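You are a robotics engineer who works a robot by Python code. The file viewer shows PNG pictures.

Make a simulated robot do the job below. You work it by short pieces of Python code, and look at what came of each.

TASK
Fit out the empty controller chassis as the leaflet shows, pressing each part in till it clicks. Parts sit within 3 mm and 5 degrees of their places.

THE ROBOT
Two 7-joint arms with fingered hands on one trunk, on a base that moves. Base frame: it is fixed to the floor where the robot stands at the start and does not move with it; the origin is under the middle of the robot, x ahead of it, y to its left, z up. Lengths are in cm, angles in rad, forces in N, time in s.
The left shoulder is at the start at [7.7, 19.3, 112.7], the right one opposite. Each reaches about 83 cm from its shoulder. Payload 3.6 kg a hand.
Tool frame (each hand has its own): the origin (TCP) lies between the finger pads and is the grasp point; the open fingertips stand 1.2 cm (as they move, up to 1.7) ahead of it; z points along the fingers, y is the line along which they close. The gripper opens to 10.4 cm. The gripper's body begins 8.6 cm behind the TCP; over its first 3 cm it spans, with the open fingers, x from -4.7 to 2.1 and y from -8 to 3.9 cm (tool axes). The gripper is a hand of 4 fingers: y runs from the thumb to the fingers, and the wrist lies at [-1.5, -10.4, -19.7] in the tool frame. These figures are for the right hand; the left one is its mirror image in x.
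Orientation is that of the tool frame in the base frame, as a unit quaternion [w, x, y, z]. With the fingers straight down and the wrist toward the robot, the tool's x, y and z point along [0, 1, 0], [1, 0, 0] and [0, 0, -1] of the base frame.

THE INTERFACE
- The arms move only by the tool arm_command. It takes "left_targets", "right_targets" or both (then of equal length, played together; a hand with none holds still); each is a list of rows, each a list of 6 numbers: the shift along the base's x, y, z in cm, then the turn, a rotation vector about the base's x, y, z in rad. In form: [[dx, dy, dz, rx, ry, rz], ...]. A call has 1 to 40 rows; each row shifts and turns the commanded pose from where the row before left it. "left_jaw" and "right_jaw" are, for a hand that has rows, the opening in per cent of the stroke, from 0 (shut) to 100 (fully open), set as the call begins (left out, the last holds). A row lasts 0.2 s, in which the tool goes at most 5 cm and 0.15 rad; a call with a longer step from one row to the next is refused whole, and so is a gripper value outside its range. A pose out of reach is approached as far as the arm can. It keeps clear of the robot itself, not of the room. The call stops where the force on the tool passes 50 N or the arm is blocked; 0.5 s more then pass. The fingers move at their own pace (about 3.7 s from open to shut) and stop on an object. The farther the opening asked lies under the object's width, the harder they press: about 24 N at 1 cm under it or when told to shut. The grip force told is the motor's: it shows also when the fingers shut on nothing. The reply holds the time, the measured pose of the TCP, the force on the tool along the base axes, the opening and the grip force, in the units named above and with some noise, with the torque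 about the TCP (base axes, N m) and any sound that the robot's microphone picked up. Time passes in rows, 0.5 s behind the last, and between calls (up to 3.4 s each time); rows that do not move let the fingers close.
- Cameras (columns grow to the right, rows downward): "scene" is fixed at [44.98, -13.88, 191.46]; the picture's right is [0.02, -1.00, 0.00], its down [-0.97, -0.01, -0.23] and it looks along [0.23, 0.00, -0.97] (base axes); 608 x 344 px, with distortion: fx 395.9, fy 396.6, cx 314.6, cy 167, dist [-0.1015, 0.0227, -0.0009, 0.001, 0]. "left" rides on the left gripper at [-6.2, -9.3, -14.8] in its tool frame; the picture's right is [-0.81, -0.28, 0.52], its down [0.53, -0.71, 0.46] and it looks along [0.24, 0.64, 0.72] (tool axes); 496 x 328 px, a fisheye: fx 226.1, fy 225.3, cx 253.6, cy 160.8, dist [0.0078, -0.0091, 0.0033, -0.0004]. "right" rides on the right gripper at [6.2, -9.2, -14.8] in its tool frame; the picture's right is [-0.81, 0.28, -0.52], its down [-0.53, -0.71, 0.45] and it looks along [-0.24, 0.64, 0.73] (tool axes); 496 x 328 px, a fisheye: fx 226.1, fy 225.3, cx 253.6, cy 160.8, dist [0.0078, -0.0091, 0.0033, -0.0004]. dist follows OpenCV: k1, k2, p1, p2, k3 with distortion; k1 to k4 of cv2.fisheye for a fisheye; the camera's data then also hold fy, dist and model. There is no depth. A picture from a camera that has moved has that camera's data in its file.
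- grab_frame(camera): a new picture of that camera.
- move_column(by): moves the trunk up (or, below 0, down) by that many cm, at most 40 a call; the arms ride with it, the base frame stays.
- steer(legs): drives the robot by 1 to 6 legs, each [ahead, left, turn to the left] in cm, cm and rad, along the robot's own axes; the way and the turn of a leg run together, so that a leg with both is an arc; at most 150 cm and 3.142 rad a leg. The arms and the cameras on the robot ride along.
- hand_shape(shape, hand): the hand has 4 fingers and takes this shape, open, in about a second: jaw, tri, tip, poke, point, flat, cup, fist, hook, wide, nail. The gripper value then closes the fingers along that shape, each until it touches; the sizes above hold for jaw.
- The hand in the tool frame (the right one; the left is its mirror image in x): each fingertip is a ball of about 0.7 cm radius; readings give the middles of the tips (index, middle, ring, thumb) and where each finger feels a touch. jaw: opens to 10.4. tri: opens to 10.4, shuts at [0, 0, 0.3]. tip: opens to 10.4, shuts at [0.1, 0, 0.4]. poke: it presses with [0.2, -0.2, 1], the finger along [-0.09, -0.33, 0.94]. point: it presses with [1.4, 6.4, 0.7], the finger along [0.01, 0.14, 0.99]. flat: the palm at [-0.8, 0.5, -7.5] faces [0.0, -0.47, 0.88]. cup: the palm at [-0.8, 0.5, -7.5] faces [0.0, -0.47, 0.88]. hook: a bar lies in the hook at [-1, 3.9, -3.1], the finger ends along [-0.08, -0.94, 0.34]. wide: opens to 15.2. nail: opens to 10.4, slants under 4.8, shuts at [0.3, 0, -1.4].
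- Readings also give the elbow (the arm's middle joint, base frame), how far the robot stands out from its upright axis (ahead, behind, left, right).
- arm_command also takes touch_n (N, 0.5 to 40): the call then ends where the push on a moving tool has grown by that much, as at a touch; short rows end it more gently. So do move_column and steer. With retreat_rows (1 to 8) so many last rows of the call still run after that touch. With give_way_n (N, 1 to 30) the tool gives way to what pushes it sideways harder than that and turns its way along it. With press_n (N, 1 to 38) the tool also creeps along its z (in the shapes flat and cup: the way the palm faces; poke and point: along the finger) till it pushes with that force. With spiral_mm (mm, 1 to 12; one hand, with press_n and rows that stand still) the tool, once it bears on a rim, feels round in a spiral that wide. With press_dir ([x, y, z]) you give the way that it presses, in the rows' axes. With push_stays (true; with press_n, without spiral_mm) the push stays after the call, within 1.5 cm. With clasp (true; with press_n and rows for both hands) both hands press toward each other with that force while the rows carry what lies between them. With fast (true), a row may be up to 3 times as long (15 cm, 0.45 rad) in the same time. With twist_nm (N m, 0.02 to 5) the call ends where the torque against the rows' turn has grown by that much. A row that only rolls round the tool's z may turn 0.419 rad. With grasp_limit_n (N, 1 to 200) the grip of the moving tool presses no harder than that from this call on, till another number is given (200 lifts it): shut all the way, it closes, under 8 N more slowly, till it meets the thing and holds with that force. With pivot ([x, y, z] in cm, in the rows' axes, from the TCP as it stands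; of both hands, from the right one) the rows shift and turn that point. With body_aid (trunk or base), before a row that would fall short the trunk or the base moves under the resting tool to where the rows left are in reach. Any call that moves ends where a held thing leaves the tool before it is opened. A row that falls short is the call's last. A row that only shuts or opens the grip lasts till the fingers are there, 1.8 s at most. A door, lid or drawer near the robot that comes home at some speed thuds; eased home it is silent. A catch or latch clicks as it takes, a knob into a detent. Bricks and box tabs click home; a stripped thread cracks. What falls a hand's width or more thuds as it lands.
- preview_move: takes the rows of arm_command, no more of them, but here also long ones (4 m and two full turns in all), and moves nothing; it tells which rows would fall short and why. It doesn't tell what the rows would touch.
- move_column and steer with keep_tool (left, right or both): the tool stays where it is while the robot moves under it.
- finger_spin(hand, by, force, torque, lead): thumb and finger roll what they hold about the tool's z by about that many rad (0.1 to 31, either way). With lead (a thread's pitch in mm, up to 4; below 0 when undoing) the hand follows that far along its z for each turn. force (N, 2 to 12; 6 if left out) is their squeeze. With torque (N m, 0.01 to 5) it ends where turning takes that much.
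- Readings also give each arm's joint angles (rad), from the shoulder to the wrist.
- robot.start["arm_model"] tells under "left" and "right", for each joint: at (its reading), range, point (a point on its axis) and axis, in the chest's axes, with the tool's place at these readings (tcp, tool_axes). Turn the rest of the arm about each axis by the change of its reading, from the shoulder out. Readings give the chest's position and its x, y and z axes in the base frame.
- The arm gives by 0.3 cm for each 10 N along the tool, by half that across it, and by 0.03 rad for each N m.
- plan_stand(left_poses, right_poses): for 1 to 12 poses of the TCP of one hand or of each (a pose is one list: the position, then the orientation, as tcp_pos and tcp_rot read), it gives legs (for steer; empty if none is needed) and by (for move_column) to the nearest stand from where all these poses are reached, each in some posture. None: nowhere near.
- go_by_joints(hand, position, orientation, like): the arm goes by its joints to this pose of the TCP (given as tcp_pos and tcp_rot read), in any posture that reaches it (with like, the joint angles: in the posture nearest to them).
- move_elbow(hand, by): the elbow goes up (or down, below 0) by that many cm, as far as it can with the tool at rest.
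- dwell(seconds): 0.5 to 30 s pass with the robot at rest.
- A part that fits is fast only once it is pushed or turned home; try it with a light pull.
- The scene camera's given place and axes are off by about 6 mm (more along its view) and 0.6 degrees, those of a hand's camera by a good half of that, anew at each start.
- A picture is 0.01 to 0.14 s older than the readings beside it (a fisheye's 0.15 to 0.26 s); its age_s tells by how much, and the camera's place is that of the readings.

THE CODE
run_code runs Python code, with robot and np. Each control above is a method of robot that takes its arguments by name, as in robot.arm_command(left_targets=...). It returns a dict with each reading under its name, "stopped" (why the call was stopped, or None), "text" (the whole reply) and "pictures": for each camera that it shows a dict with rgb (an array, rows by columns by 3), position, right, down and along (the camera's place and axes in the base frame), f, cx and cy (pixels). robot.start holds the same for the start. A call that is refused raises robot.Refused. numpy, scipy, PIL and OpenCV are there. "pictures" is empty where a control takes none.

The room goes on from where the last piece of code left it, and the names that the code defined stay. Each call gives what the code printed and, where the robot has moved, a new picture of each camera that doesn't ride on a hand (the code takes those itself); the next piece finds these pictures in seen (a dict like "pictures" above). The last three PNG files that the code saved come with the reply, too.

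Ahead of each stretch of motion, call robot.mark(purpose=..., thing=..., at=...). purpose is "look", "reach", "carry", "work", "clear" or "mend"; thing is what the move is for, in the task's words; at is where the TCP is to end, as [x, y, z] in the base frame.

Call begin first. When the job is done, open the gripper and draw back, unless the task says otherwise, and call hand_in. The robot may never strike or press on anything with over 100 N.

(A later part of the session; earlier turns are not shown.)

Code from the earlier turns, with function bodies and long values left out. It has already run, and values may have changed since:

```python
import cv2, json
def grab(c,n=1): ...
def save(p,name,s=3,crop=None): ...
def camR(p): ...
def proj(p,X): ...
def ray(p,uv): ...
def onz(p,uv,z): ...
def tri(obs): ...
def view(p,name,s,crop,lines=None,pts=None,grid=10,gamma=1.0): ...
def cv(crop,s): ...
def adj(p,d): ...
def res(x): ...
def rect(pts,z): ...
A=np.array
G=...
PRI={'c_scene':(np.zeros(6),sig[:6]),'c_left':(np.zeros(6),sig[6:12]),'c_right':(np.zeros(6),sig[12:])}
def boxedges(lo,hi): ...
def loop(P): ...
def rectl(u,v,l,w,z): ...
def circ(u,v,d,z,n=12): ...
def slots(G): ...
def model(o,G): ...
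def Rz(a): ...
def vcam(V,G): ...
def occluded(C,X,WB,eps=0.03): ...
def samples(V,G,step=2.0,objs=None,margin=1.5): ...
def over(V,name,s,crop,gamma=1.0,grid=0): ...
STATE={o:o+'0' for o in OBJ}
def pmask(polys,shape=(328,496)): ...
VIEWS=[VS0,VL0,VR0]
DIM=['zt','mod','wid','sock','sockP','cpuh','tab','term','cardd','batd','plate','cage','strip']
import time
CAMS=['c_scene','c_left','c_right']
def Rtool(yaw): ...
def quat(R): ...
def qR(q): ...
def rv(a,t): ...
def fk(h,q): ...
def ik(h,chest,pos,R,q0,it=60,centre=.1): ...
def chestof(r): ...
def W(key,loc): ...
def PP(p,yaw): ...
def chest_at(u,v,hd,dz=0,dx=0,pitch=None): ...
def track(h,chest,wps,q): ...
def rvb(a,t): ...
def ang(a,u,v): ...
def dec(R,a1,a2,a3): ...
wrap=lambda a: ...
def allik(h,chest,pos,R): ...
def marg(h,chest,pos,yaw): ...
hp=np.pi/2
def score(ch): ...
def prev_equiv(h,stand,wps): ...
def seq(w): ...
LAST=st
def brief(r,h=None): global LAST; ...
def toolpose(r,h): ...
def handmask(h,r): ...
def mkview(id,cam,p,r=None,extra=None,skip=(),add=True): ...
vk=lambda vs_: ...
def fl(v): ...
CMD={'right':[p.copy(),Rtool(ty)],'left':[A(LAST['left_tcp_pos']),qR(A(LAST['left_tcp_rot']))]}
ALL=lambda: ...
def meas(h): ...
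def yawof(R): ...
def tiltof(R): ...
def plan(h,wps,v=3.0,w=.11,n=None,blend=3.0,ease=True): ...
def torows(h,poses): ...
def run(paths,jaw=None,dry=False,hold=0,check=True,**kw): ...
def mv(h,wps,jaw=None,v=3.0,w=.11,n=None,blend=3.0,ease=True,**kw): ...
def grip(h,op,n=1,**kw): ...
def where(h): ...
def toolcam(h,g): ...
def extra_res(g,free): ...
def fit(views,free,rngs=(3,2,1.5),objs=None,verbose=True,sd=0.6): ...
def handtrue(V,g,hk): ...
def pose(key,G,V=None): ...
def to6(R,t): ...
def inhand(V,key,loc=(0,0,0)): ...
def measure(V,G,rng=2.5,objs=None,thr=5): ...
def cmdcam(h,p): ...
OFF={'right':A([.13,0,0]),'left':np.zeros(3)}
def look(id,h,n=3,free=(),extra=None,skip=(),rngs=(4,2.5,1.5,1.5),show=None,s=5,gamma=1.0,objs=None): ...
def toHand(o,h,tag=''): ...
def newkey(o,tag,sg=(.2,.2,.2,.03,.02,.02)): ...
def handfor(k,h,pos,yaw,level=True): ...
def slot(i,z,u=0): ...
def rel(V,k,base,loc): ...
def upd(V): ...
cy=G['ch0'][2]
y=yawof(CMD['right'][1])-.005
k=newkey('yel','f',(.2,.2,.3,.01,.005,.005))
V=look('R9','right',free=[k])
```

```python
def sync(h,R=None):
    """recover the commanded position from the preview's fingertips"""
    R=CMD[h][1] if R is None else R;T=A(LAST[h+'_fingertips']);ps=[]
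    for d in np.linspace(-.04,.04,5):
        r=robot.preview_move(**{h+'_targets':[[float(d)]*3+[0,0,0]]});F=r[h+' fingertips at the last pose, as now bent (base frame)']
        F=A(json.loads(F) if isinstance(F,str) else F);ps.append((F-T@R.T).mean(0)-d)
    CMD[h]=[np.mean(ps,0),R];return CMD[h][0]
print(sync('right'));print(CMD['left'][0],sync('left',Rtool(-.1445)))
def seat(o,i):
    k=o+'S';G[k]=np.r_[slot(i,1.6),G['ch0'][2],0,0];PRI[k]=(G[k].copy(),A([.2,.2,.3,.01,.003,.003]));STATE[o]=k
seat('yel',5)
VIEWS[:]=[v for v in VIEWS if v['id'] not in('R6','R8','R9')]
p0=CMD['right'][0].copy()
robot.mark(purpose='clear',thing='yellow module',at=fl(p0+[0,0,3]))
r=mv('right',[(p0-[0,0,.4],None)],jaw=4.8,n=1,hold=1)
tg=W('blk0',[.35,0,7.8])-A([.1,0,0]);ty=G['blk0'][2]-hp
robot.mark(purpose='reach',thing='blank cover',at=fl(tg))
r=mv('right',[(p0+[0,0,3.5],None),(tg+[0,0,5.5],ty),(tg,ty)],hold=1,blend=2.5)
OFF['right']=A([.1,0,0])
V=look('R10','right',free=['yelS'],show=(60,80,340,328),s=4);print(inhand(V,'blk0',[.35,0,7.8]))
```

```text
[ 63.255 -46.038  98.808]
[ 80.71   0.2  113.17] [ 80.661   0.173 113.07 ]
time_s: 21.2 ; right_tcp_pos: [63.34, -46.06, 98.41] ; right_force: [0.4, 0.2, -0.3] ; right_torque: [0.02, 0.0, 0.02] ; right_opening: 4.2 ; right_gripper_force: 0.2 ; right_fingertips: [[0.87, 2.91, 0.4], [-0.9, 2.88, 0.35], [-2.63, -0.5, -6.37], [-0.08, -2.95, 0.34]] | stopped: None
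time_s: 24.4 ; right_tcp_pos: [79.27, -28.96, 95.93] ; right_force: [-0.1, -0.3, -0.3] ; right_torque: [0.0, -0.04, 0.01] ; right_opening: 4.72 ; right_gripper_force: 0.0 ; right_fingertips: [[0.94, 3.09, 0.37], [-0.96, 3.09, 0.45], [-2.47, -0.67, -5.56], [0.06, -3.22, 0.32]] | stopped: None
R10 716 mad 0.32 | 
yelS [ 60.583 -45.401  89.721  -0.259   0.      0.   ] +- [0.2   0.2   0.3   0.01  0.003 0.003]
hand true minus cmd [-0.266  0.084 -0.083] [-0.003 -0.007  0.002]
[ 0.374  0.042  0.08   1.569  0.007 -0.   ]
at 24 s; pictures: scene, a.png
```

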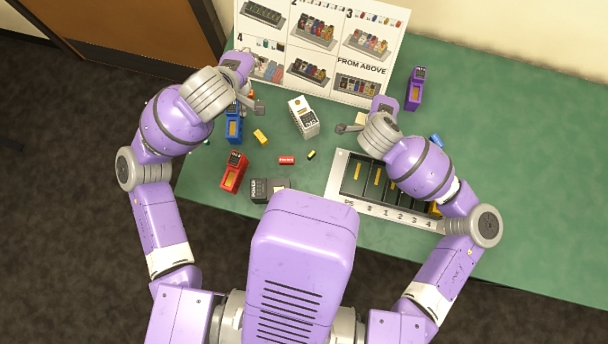

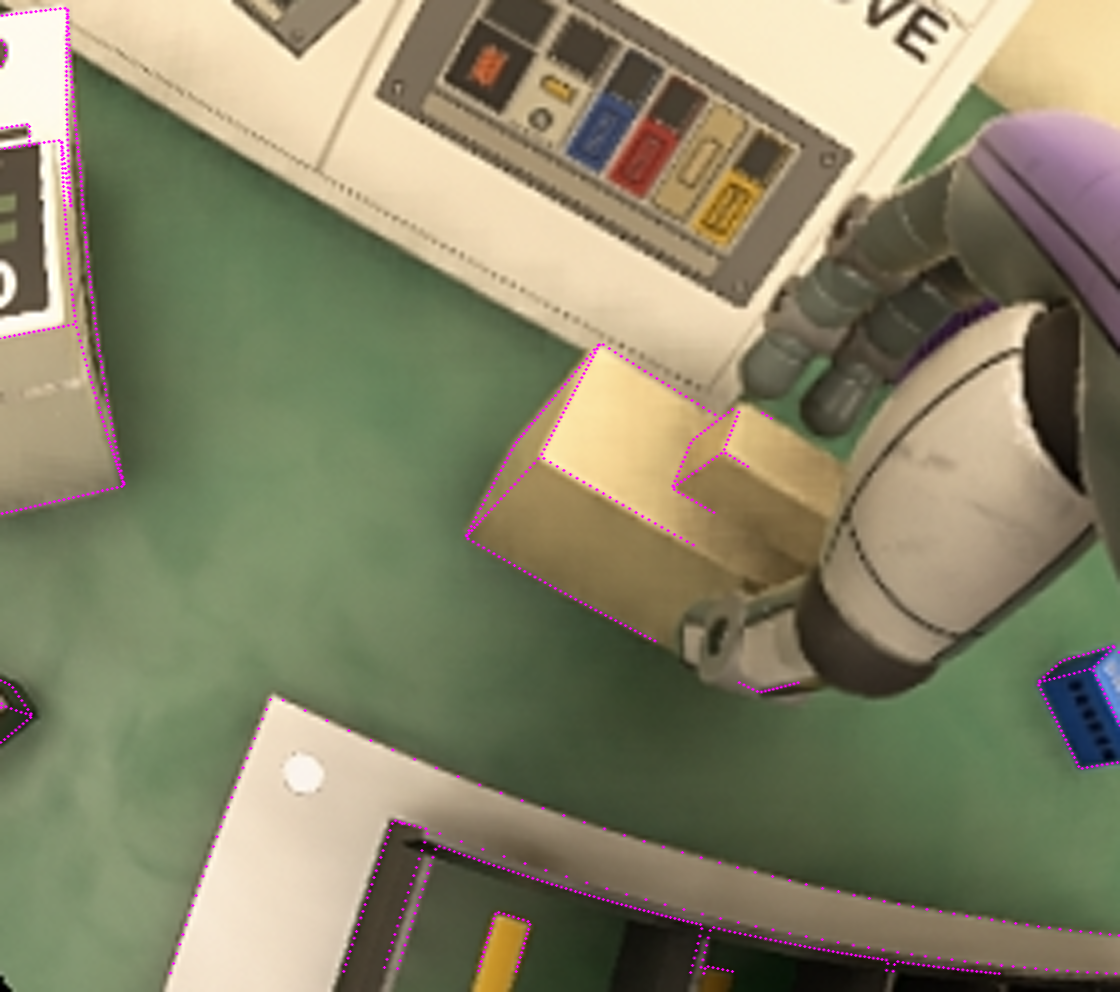

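```python
print(CMD['right'][0].copy(),sync('right'))
def refit(V,free,others=True,rngs=(3,2,1.5)):
    vs_=[v for v in VIEWS if v is not V and any(k in v['state'].values() for k in free)] if others else []
    pr=PRI['v_'+V['id']];PRI['v_'+V['id']]=(np.zeros(6),A([.25]*3+[.008]*3))
    fit(vs_+[V],['v_'+V['id']]+list(free),rngs=rngs,verbose=list(free));PRI['v_'+V['id']]=pr;upd(V)
refit(V,['blk0','cpu0'])
e=inhand(V,'blk0',[.35,0,7.8]);print(e)
tg=CMD['right'][0]+Rz(ty)@A([e[0],e[1]*0,0])
r=mv('right',[(tg,ty)],jaw=0,n=2,hold=8)
k=toHand('blk','right');PRI[k][1][3:]=[.03,.02,.02]
V=look('R11','right',free=[k],show=(140,120,320,290),s=6)
```

```text
[ 79.46  -28.96   95.921] [ 79.473 -29.011  95.92 ]
S0 848 mad 0.13 | L0 724 mad 0.23 | R0 591 mad 0.14 | L1 885 mad 0.18 | R1 834 mad 0.12 | R2 796 mad 0.16 | R3 850 mad 0.13 | L2 791 mad 0.17 | R4 881 mad 0.13 | R5 1034 mad 0.14 | R7 1424 mad 0.17 | R10 711 mad 0.33 | 
blk0 [ 79.443 -29.288   1.231] +- [0.003 0.004 0.001]
cpu0 [ 81.834 -11.158  -2.648] +- [0.008 0.007 0.002]
off [-0.267  0.076 -0.081] [-0.003 -0.007  0.001]
[ 0.371  0.052  0.078  1.571  0.008 -0.   ]
time_s: 26.9 ; right_tcp_pos: [79.72, -29.14, 95.94] ; right_force: [-0.2, 0.0, -0.3] ; right_mean force: [-0.18, 0.14, 0.19] ; right_torque: [-0.01, -0.01, -0.02] ; right_opening: 0.58 ; right_gripper_force: 24.0 ; right_fingertips: [[1.07, 0.89, 0.39], [-1.4, 0.78, 0.26], [-2.47, -0.66, -6.25], [0.08, -1.46, 0.3]] ; right_touch: [[1.05, 0.42, 0.33], [-1.3, 0.29, 0.34], -, [0.08, -0.99, 0.29]] | stopped: None
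R11 651 mad 0.21 | 
blk@r [-0.358 -0.231 -7.729  1.468  0.021 -0.007] +- [0.032 0.02  0.085 0.005 0.004 0.004]
hand true minus cmd [-0.217  0.152 -0.076] [-0.003 -0.006  0.001]
at 27 s; pictures: scene, a.png
```

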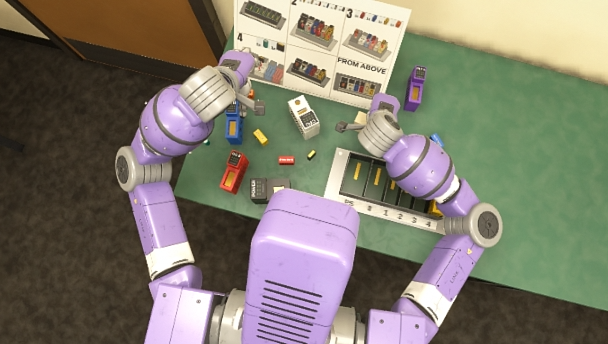

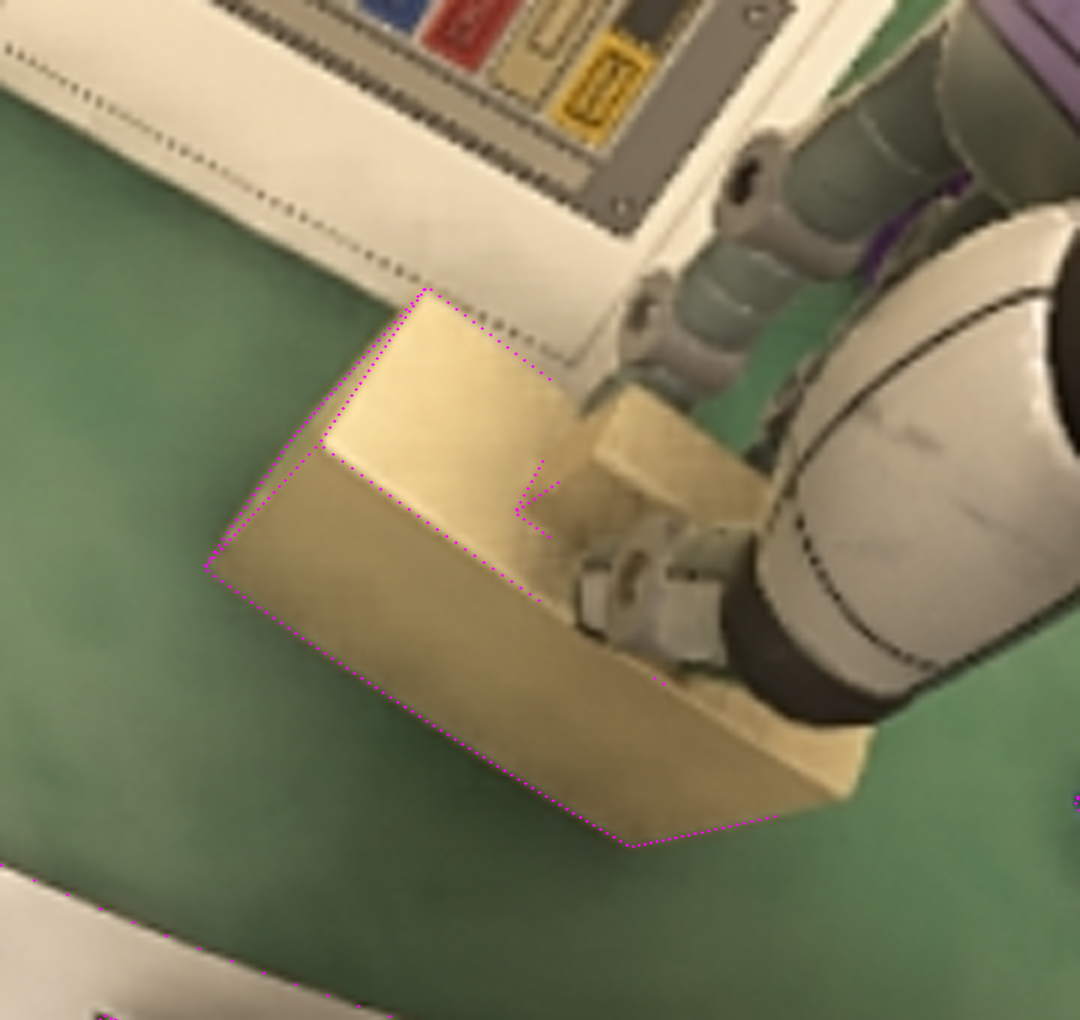

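```python
def handmask(h,r):
    body=A([(296,128),(304,108),(325,104),(365,120),(430,138),(496,130),(496,328),(395,328),(376,268),(345,245),(328,216),(300,200),(298,155)],float)
    F=(lambda P:np.c_[507.2-P[:,0],P[:,1]]+LSH) if h=='left' else (lambda P:P)
    m=np.zeros((328,496),np.uint8);cv2.fillPoly(m,[F(body).astype(np.int32)],1)
    uv=proj(toolcam(h,G),A(r[h+'_fingertips']))
    if h=='left': uv=uv-LSH;uv[:,0]=507.2-uv[:,0]
    def caps(a,ra,b,rb):
        for s in np.linspace(0,1,14):
            q=F((A(a)*(1-s)+A(b)*s)[None])[0];cv2.circle(m,(int(round(q[0])),int(round(q[1]))),int(ra+(rb-ra)*s),1,-1)
    t=uv[3];c1=t+.55*(A([302,222])-t)+[0,(240-t[1])*.2];caps(t,10,t*.8+c1*.2,14);caps(t*.8+c1*.2,14,c1,13);caps(c1,18,(300,193),34)
    for i,b in enumerate([(305,128),(312,138),(315,150)]):
        md=(uv[i]+b)/2+[-6,-6];caps(uv[i],8,md,12);caps(md,12,b,17)
    return cv2.dilate(m,np.ones((3,3),np.uint8))>0
LSH=A([-3,-8.])
V['mask']=handmask('right',V['r']);refit(V,[k]);im=V['p']['rgb'].copy();im[V['mask']]//=2;save(im,'b.png',3)
p1,R1_=handfor(k,'right',slot(4,6.6)+Rz(cy)@[0,.25,0],cy+np.pi,level=False);p0=CMD['right'][0].copy()
wp=[(p0+[0,0,7.5],None),(p1+Rz(cy)@[1,3,2.0],R1_),(p1,R1_)]
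robot.mark(purpose='carry',thing='blank cover',at=fl(p1-[0,0,5]))
r=mv('right',wp,v=2.2,w=.13,hold=2)
k=newkey('blk','b',(.3,.3,.5,.05,.03,.03))
V=look('R12','right',free=[k,'yelS'],show=(60,60,340,328),gamma=.75,rngs=(6,4,2.5,1.5));print(rel(V,k,'ch0',[0,slots(G)[0][4],0]))
```

```text
R11 690 mad 0.23 | 
blk@r [-0.394 -0.219 -7.621  1.468  0.018 -0.007] +- [0.02  0.02  0.049 0.003 0.003 0.004]
off [-0.216  0.153 -0.076] [-0.003 -0.006  0.001]
time_s: 31.4 ; right_tcp_pos: [61.72, -41.27, 102.4] ; right_force: [0.5, -0.4, -0.4] ; right_mean force: [-0.23, -0.15, -0.29] ; right_torque: [-0.04, 0.0, -0.01] ; right_opening: 0.5 ; right_gripper_force: 23.9 ; right_fingertips: [[0.69, 0.83, 0.41], [-1.06, 0.82, 0.46], [-2.49, -0.41, -6.57], [-0.09, -1.37, 0.25]] ; right_touch: [[0.65, 0.39, 0.36], [-1.15, 0.42, 0.41], -, [-0.11, -0.99, 0.23]] | stopped: None
R12 871 mad 0.21 | 
blkb@r [-0.476 -0.464 -7.678  1.569  0.033 -0.002] +- [0.033 0.019 0.054 0.003 0.005 0.003]
yelS [ 60.782 -45.327  89.284  -0.278   0.001   0.002] +- [0.036 0.024 0.071 0.003 0.003 0.003]
hand true minus cmd [ 0.048 -0.027  0.003] [ 0.006  0.004 -0.   ]
[ 0.512  0.121  6.617 -3.041  0.028 -0.007]
at 31 s; pictures: scene, b.png, a.png
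```

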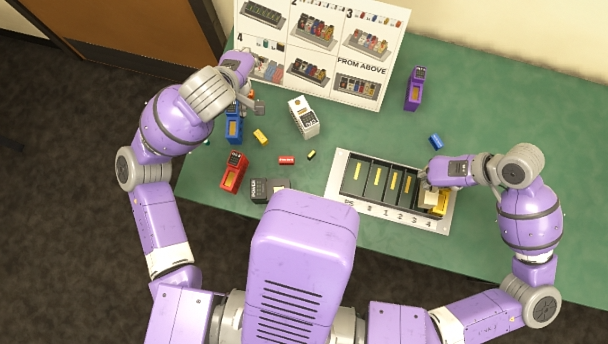

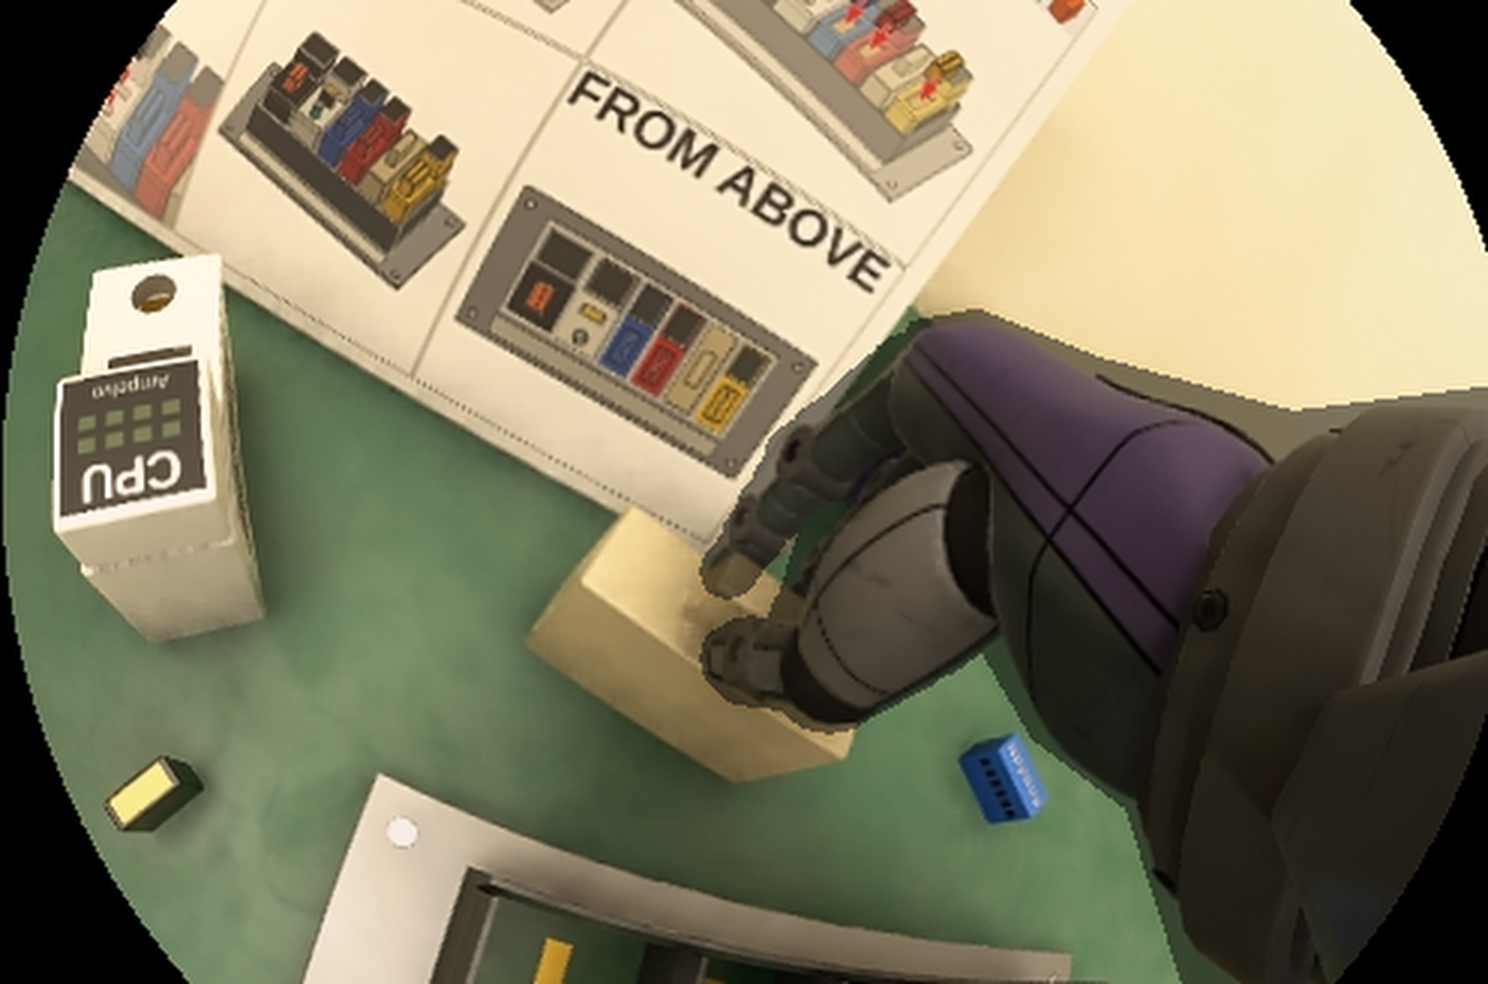

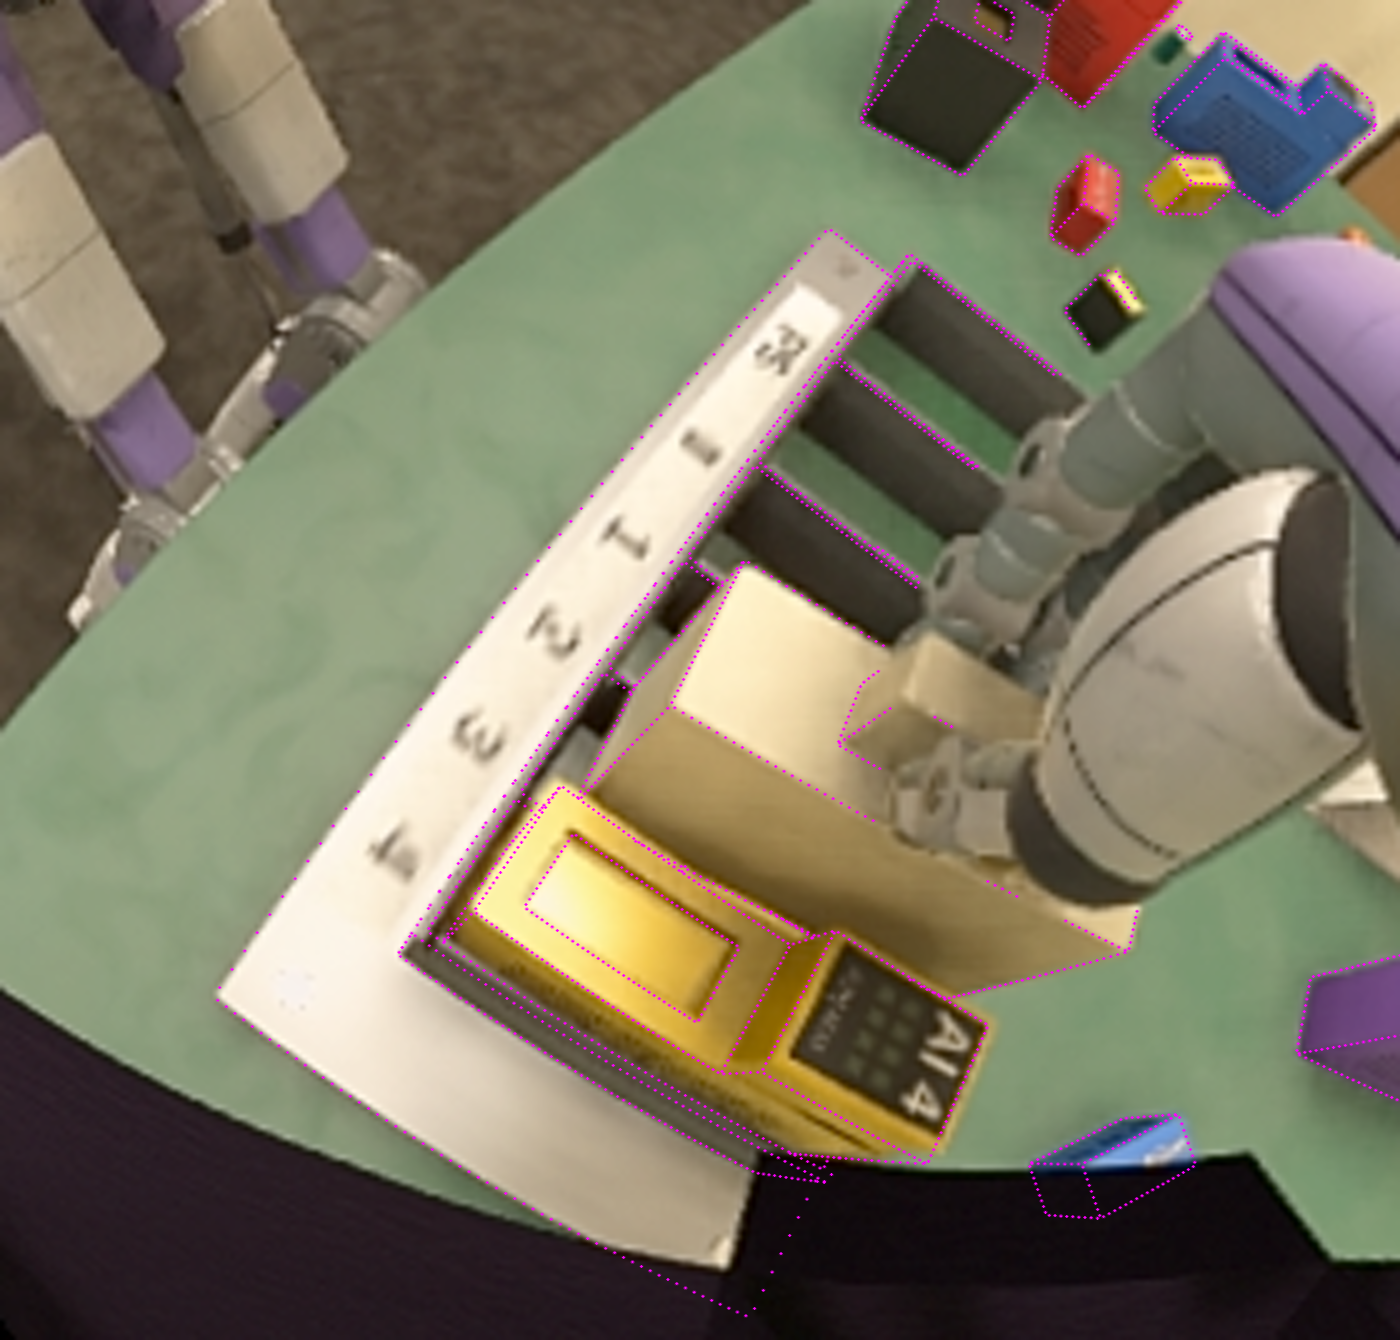

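```python
_model0=model
G['lab']=A([.22,.22,.04]);DIM.append('lab')
def model(o,G):
    if o not in('pw','cpu','blu','red','yel','pur'): return _model0(o,G)
    L,H,H2,hl=G['mod'];w=G['wid'][{'pw':0,'cpu':1}.get(o,2)]/2;lu,lv,hi=G['lab'];w2=w-hi;e=L/2-hi;s0=L/2-hl
    B=[(A([-L/2,-w,0]),A([L/2,w,H])),(A([s0,-w2,0]),A([e,w2,H2]))]
    E=rectl(0,0,L,2*w,0)+rectl((s0+e)/2,0,e-s0,2*w2,H2)
    for s in(1,-1):
        E+=[((-L/2,s*w,0),(-L/2,s*w,H)),((L/2,s*w,0),(L/2,s*w,H)),((e,s*w2,H),(e,s*w2,H2)),((s0,s*w2,H),(s0,s*w2,H2)),((-L/2,s*w,H),(s0,s*w,H))]
    E+=[((-L/2,-w,H),(-L/2,w,H)),((s0,-w2,H),(s0,w2,H))]
    if o!='pw': E+=rectl((s0+e)/2,0,e-s0-2*lu,2*w2-2*lv,H2)
    if o=='cpu':
        c=G['cpuh'];E+=circ(c[0],0,c[1],H)+rectl(c[2],0,c[3],c[4],H)
    else:
        s=G['sockP' if o=='pw' else 'sock'];E+=rectl(s[0],0,s[1],s[2],H)
    return B,A(E,float)
V['mask']|=pmask([[(0,220),(60,252),(120,288),(200,308),(208,287),(312,287),(330,308),(496,308),(496,328),(0,328)]])
seat('yel',5)
V7=[v for v in VIEWS if v['id']=='R7'][0];V7['state']['yel']='yelS'
V4=[v for v in VIEWS if v['id']=='R4'][0]
VIEWS[:]=[v for v in VIEWS if v['id'] not in('R11','L1')]
for v in VIEWS:
    if v['cam']=='right' and 'r' in v and v is not V: v['mask']=handmask('right',v['r'])
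t0=time.time();fit(VIEWS,ALL(),rngs=(2,1.5,1.5),verbose=DIM+['ch0',k,'yelS','yel@r','yelb@r']+CAMS+vk(VIEWS));print(time.time()-t0)
upd(V);print(rel(V,k,'ch0',[0,slots(G)[0][4],0]),rel(V,'yelS','ch0',[0,slots(G)[0][5],0]));over(V,'a.png',7,(95,130,305,320),.75)
```

```text
S0 765 mad 0.12 | L0 658 mad 0.19 | R0 533 mad 0.14 | R1 767 mad 0.11 | R2 682 mad 0.13 | R3 874 mad 0.16 | L2 774 mad 0.18 | R4 884 mad 0.15 | R5 902 mad 0.1 | R7 1316 mad 0.11 | R10 801 mad 0.2 | R12 756 mad 0.16 | 
zt [88.161] +- [0.092]
mod [9.487 6.447 8.696 3.81 ] +- [0.017 0.016 0.022 0.011]
wid [5.347 4.395 3.168] +- [0.015 0.012 0.007]
sock [-1.982  4.04   1.84 ] +- [0.009 0.016 0.008]
sockP [-2.008  2.51   1.856] +- [0.038 0.068 0.044]
cpuh [-3.497  1.432 -0.798  1.031  2.627] +- [0.028 0.036 0.024 0.045 0.071]
tab [3.859 1.299 8.739] +- [0.019 0.01  0.022]
term [3.886 1.787 2.63  2.746] +- [0.025 0.016 0.019 0.079]
cardd [2.276 0.801 2.95 ] +- [0.038 0.021 0.047]
batd [1.291 2.289] +- [0.05  0.094]
plate [-8.441  6.936 16.914  0.5  ] +- [0.016 0.014 0.028 0.024]
cage [5.349 5.116 0.208 0.191 0.437] +- [0.011 0.027 0.006 0.007 0.008]
strip [1.753 4.524 0.84  1.541] +- [0.012 0.023 0.007 0.022]
lab [0.283 0.261 0.12 ] +- [0.008 0.009 0.005]
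blkb@r [-0.505 -0.455 -7.719  1.57   0.039 -0.004] +- [0.064 0.049 0.094 0.004 0.006 0.004]
ch0 [ 63.455 -34.532  -0.26 ] +- [0.057 0.055 0.002]
yel@r [-2.807  0.112 -7.498  0.     0.004 -0.006] +- [0.053 0.047 0.084 0.003 0.002 0.003]
yelS [ 60.512 -45.293  89.985  -0.264  -0.     -0.001] +- [0.06  0.06  0.091 0.002 0.002 0.003]
yelb@r [-2.858  0.045 -8.282  0.001 -0.004 -0.003] +- [0.054 0.047 0.083 0.003 0.002 0.003]
c_scene [ 0.168 -0.235  0.524 -0.002  0.004  0.01 ] +- [0.219 0.219 0.164 0.002 0.002 0.001]
c_left [ 0.149  0.425  0.201 -0.     0.002 -0.002] +- [0.099 0.082 0.093 0.001 0.001 0.001]
c_right [-0.048 -0.235 -0.445 -0.006  0.004 -0.003] +- [0.046 0.049 0.079 0.001 0.001 0.002]
v_L0 [-0.007 -0.009 -0.005  0.    -0.    -0.   ] +- [0.027 0.028 0.027 0.001 0.001 0.001]
v_R0 [ 0.15   0.12  -0.017 -0.001  0.001 -0.002] +- [0.115 0.111 0.092 0.002 0.002 0.001]
v_R1 [ 0.075  0.085 -0.273 -0.     0.002  0.   ] +- [0.083 0.091 0.076 0.002 0.002 0.001]
v_R2 [-0.094 -0.073  0.021  0.001  0.003 -0.01 ] +- [0.073 0.069 0.063 0.002 0.002 0.002]
v_R3 [-0.033 -0.188 -0.126  0.001  0.001  0.   ] +- [0.06  0.06  0.059 0.001 0.001 0.001]
v_L2 [ 0.01   0.017  0.009 -0.     0.     0.   ] +- [0.027 0.027 0.027 0.001 0.001 0.001]
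v_R4 [ 0.124  0.026  0.021 -0.002  0.002 -0.   ] +- [0.061 0.06  0.059 0.001 0.001 0.001]
v_R5 [ 0.087 -0.115  0.024 -0.003 -0.003 -0.002] +- [0.058 0.061 0.056 0.002 0.001 0.001]
v_R7 [-0.004 -0.056  0.069  0.003  0.004  0.003] +- [0.055 0.056 0.055 0.001 0.001 0.001]
v_R10 [-0.04   0.123 -0.016 -0.004 -0.003 -0.005] +- [0.06  0.06  0.058 0.002 0.001 0.001]
v_R12 [0.026 0.008 0.009 0.003 0.    0.004] +- [0.069 0.072 0.067 0.001 0.001 0.001]
32.40721607208252
off [-0.001  0.05   0.015] [ 0.004  0.003 -0.001]
[ 0.467  0.108  6.549 -3.041  0.036 -0.007] [-0.082  0.038  1.823 -0.004 -0.    -0.001]
at 31 s; pictures: a.png
```

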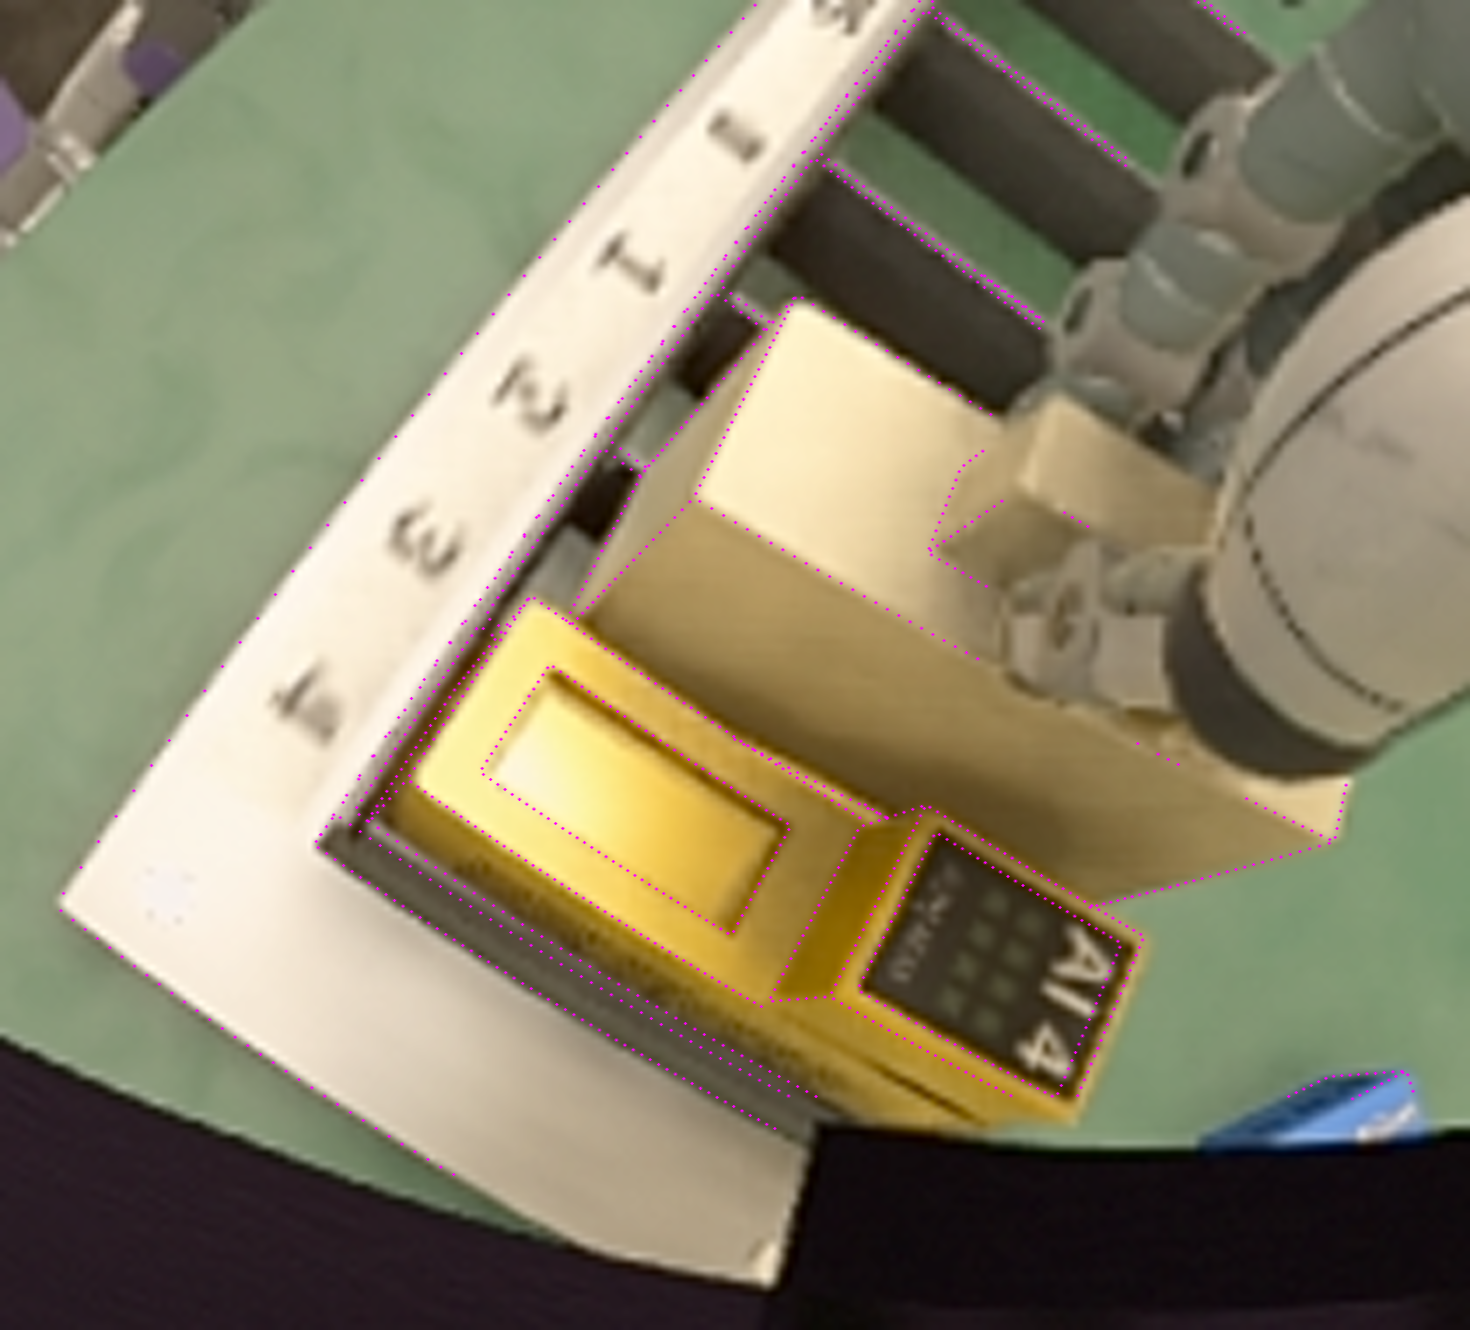

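```python
cy=G['ch0'][2]
def insert(h,k,pos,yaw,z_now,z_rim,z_end,touch=7,na=3,level=True,step=.5,**kw):
    """align above the rim, then go straight down; pos has the part's origin at height z_now (base frame z)"""
    p1,R1_=handfor(k,h,[pos[0],pos[1],z_now],yaw,level);za=max(min(z_now,z_rim+.5),z_now-1.2)
    path=plan(h,[(p1+[0,0,za-z_now],R1_)],n=na,ease=False);z=za
    while z>z_end+1e-6:
        z=max(z-(step if z>z_end+1.3 else .25),z_end);path.append((p1+[0,0,z-z_now],R1_))
    r=run({h:path},touch_n=touch,**kw);sync(h,R1_);return r
zt=G['zt'][0]
robot.mark(purpose='work',thing='blank cover',at=fl(handfor(k,'right',slot(4,1.7),cy+np.pi)[0]))
r=insert('right',k,slot(4,0),cy+np.pi,zt+6.55,zt+5.1,zt+1.1,touch=8)
k=newkey('blk','c');V=look('R13','right',free=[k],extra=[[(0,220),(60,252),(120,288),(200,308),(208,280),(312,280),(330,308),(496,308),(496,328),(0,328)]],show=(60,100,320,328),gamma=.75);print(rel(V,k,'ch0',[0,slots(G)[0][4],0]))
```

```text
time_s: 34.9 ; right_tcp_pos: [61.08, -41.27, 97.41] ; right_force: [1.8, 0.1, 0.7] ; right_torque: [-0.01, 0.05, 0.01] ; right_opening: 0.51 ; right_gripper_force: 24.0 ; right_fingertips: [[0.69, 0.97, 0.37], [-1.23, 1.0, 0.44], [-2.49, -0.41, -6.57], [-0.19, -1.34, 0.29]] ; right_touch: [[0.68, 0.36, 0.43], [-1.21, 0.39, 0.39], -, [-0.24, -0.94, 0.26]] ; heard: snap ; stopped in row 14 (right hand): the force on the tool changed by as much as was asked; the commanded pose now lies on the row's line, as far along as the tool got | stopped: stopped in row 14 (right hand): the force on the tool changed by as much as was asked; the commanded pose now lies on the row's line, as far along as the tool got
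R13 883 mad 0.19 | 
blkc@r [-0.583 -0.4   -7.745  1.576  0.056 -0.006] +- [0.086 0.041 0.083 0.007 0.008 0.006]
hand true minus cmd [0.101 0.123 0.08 ] [-0.002  0.001 -0.002]
[-0.011 -0.008  1.603 -3.136  0.02  -0.002]
at 35 s; pictures: scene, a.png
```

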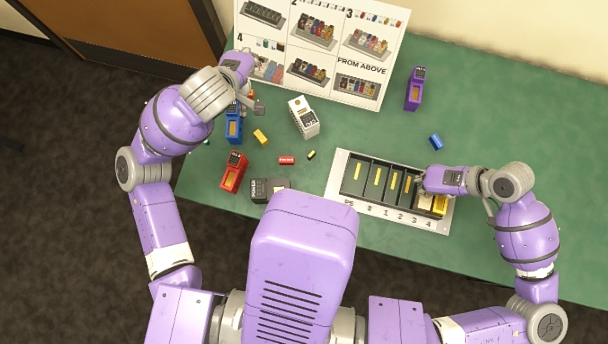

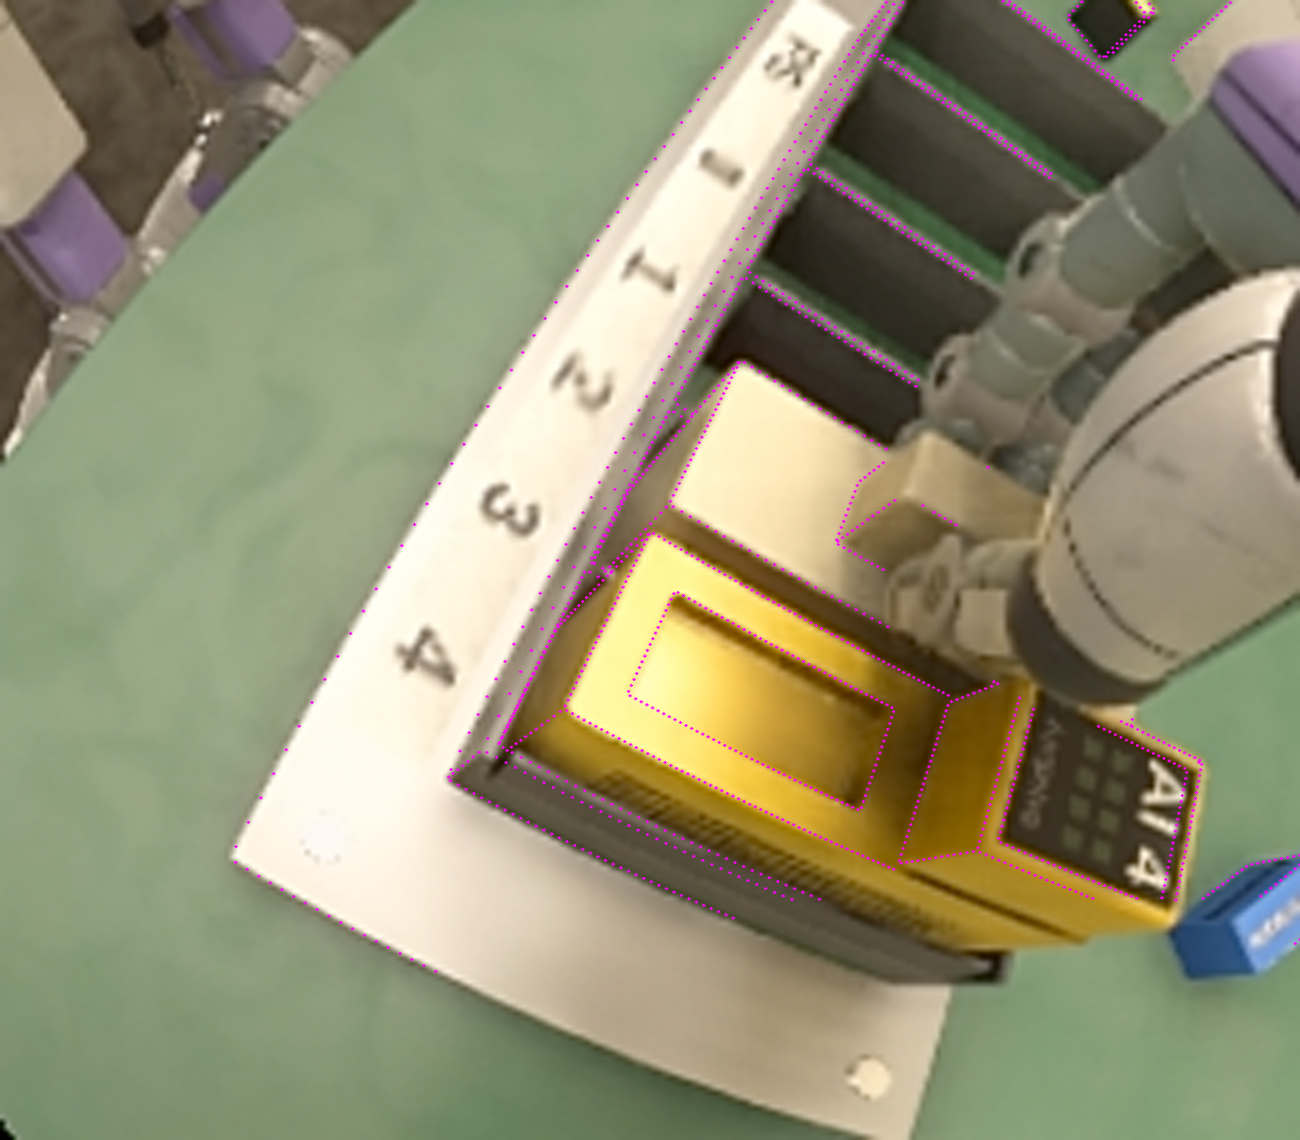

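```python
def pull(h,thing,d=.25):
    robot.mark(purpose='work',thing=thing,at=fl(CMD[h][0]+[0,0,d]))
    r=mv(h,[(CMD[h][0]+[0,0,d],None)],n=1,check=False);return r[h+'_force'][2]
f=pull('right','blank cover');print(f)
hu=G['mod'][0]/2-G['mod'][3]/2
p0=CMD['right'][0].copy();tg=W('pw0',[hu,0,7.75]);ty=G['pw0'][2]
wp=[(p0+[0,0,4.5],None),(tg+[0,0,5.5],ty),(tg,ty)]
mv('right',wp,dry=True)
p1=slot(0,6.4+7.8,hu)
print(robot.preview_move(right_targets=torows('right',[(p,Rtool(y) if y else CMD['right'][1]) for p,y in wp+[(tg+[0,0,7.5],ty),(p1+[0,0,1.5],cy),(p1-[0,0,5],cy)]]))['text'])
```

```text
time_s: 35.4 ; right_tcp_pos: [61.16, -41.33, 97.62] ; right_force: [5.9, -0.3, -3.1] ; right_torque: [0.0, -0.02, -0.05] ; right_opening: 0.39 ; right_gripper_force: 24.1 ; right_fingertips: [[0.69, 0.97, 0.37], [-0.79, 0.83, 0.47], [-2.49, -0.41, -6.57], [-0.13, -1.41, 0.27]] ; right_touch: [[0.71, 0.44, 0.41], [-0.85, 0.37, 0.43], -, [-0.1, -0.99, 0.32]] | stopped: None
-3.1
PREVIEW 19 rows: every row is in reach
every row is in reach
right fingertips at the last pose, as now bent (base frame): [[69.9, -25.0, 97.0], [69.5, -26.4, 97.0], [67.8, -27.8, 104.0], [67.4, -25.2, 97.1]]
at 35 s; pictures: scene
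```

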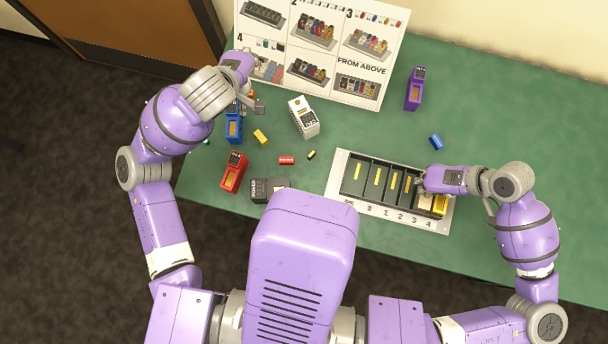

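```python
def release(h,thing,op,up=3.0,wait=3):
    p0,R=CMD[h][0].copy(),CMD[h][1];robot.mark(purpose='clear',thing=thing,at=fl(p0+[0,0,up]))
    return run({h:[(p0,R)]*wait+[(p0+[0,0,up*s],R) for s in(.15,.5,1)]},{h:op},check=False)
seat('blk',4)
release('right','blank cover',2.6)
p0=CMD['right'][0].copy();OFF['right']=np.zeros(3)
robot.mark(purpose='reach',thing='power module',at=fl(tg))
r=mv('right',[(p0+[0,4,1.5],None),(tg+[0,0,5.5],ty),(tg,ty)],jaw=5.4,hold=1,v=3.5,blend=3)
_m1=model
G['lab']=A([.24,.26,.08]);PRI['lab']=(G['lab'].copy(),A([.02,.02,.02]));G['tab']=np.r_[G['tab'],6.44]
def model(o,G):
    if o=='blk': return _model0(o,dict(G,mod=np.r_[G['mod'][0],G['tab'][3],G['mod'][2:]]))
    B,E=_m1(o,G)
    if o in('pw','cpu','blu','red','yel','pur'):
        top=E[...,2]>G['mod'][1]+1;hi=G['lab'][2];E[...,0]+=np.where((E[...,0]>4)&(top|(abs(E[...,0]-(G['mod'][0]/2-hi))<1e-9)),hi-.04,0)
    return B,E
V=look('R14','right',show=(0,0,400,328),s=3,gamma=.7);print(inhand(V,'pw0',[hu,0,7.75]))
```

```text
time_s: 38.7 ; right_tcp_pos: [60.99, -41.44, 100.67] ; right_force: [0.7, 0.2, -0.7] ; right_torque: [0.02, -0.01, -0.02] ; right_opening: 2.51 ; right_gripper_force: 0.0 ; right_fingertips: [[0.85, 2.02, 0.41], [-0.77, 2.13, 0.49], [-2.49, -0.74, -5.5], [0.04, -2.17, 0.38]] | stopped: None
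time_s: 42.2 ; right_tcp_pos: [61.84, -0.16, 96.11] ; right_force: [0.5, -0.2, 0.1] ; right_torque: [0.02, -0.02, 0.02] ; right_opening: 5.14 ; right_gripper_force: 0.1 ; right_fingertips: [[0.8, 3.36, 0.48], [-0.91, 3.39, 0.35], [-2.49, -0.74, -5.5], [0.03, -3.52, 0.28]] | stopped: None
R14 388 mad 0.17 | 
hand true minus cmd [-0.025  0.09   0.344] [-0.    -0.003 -0.001]
[-0.091 -0.022 -0.344  0.001  0.003 -0.   ]
at 42 s; pictures: scene, a.png
```

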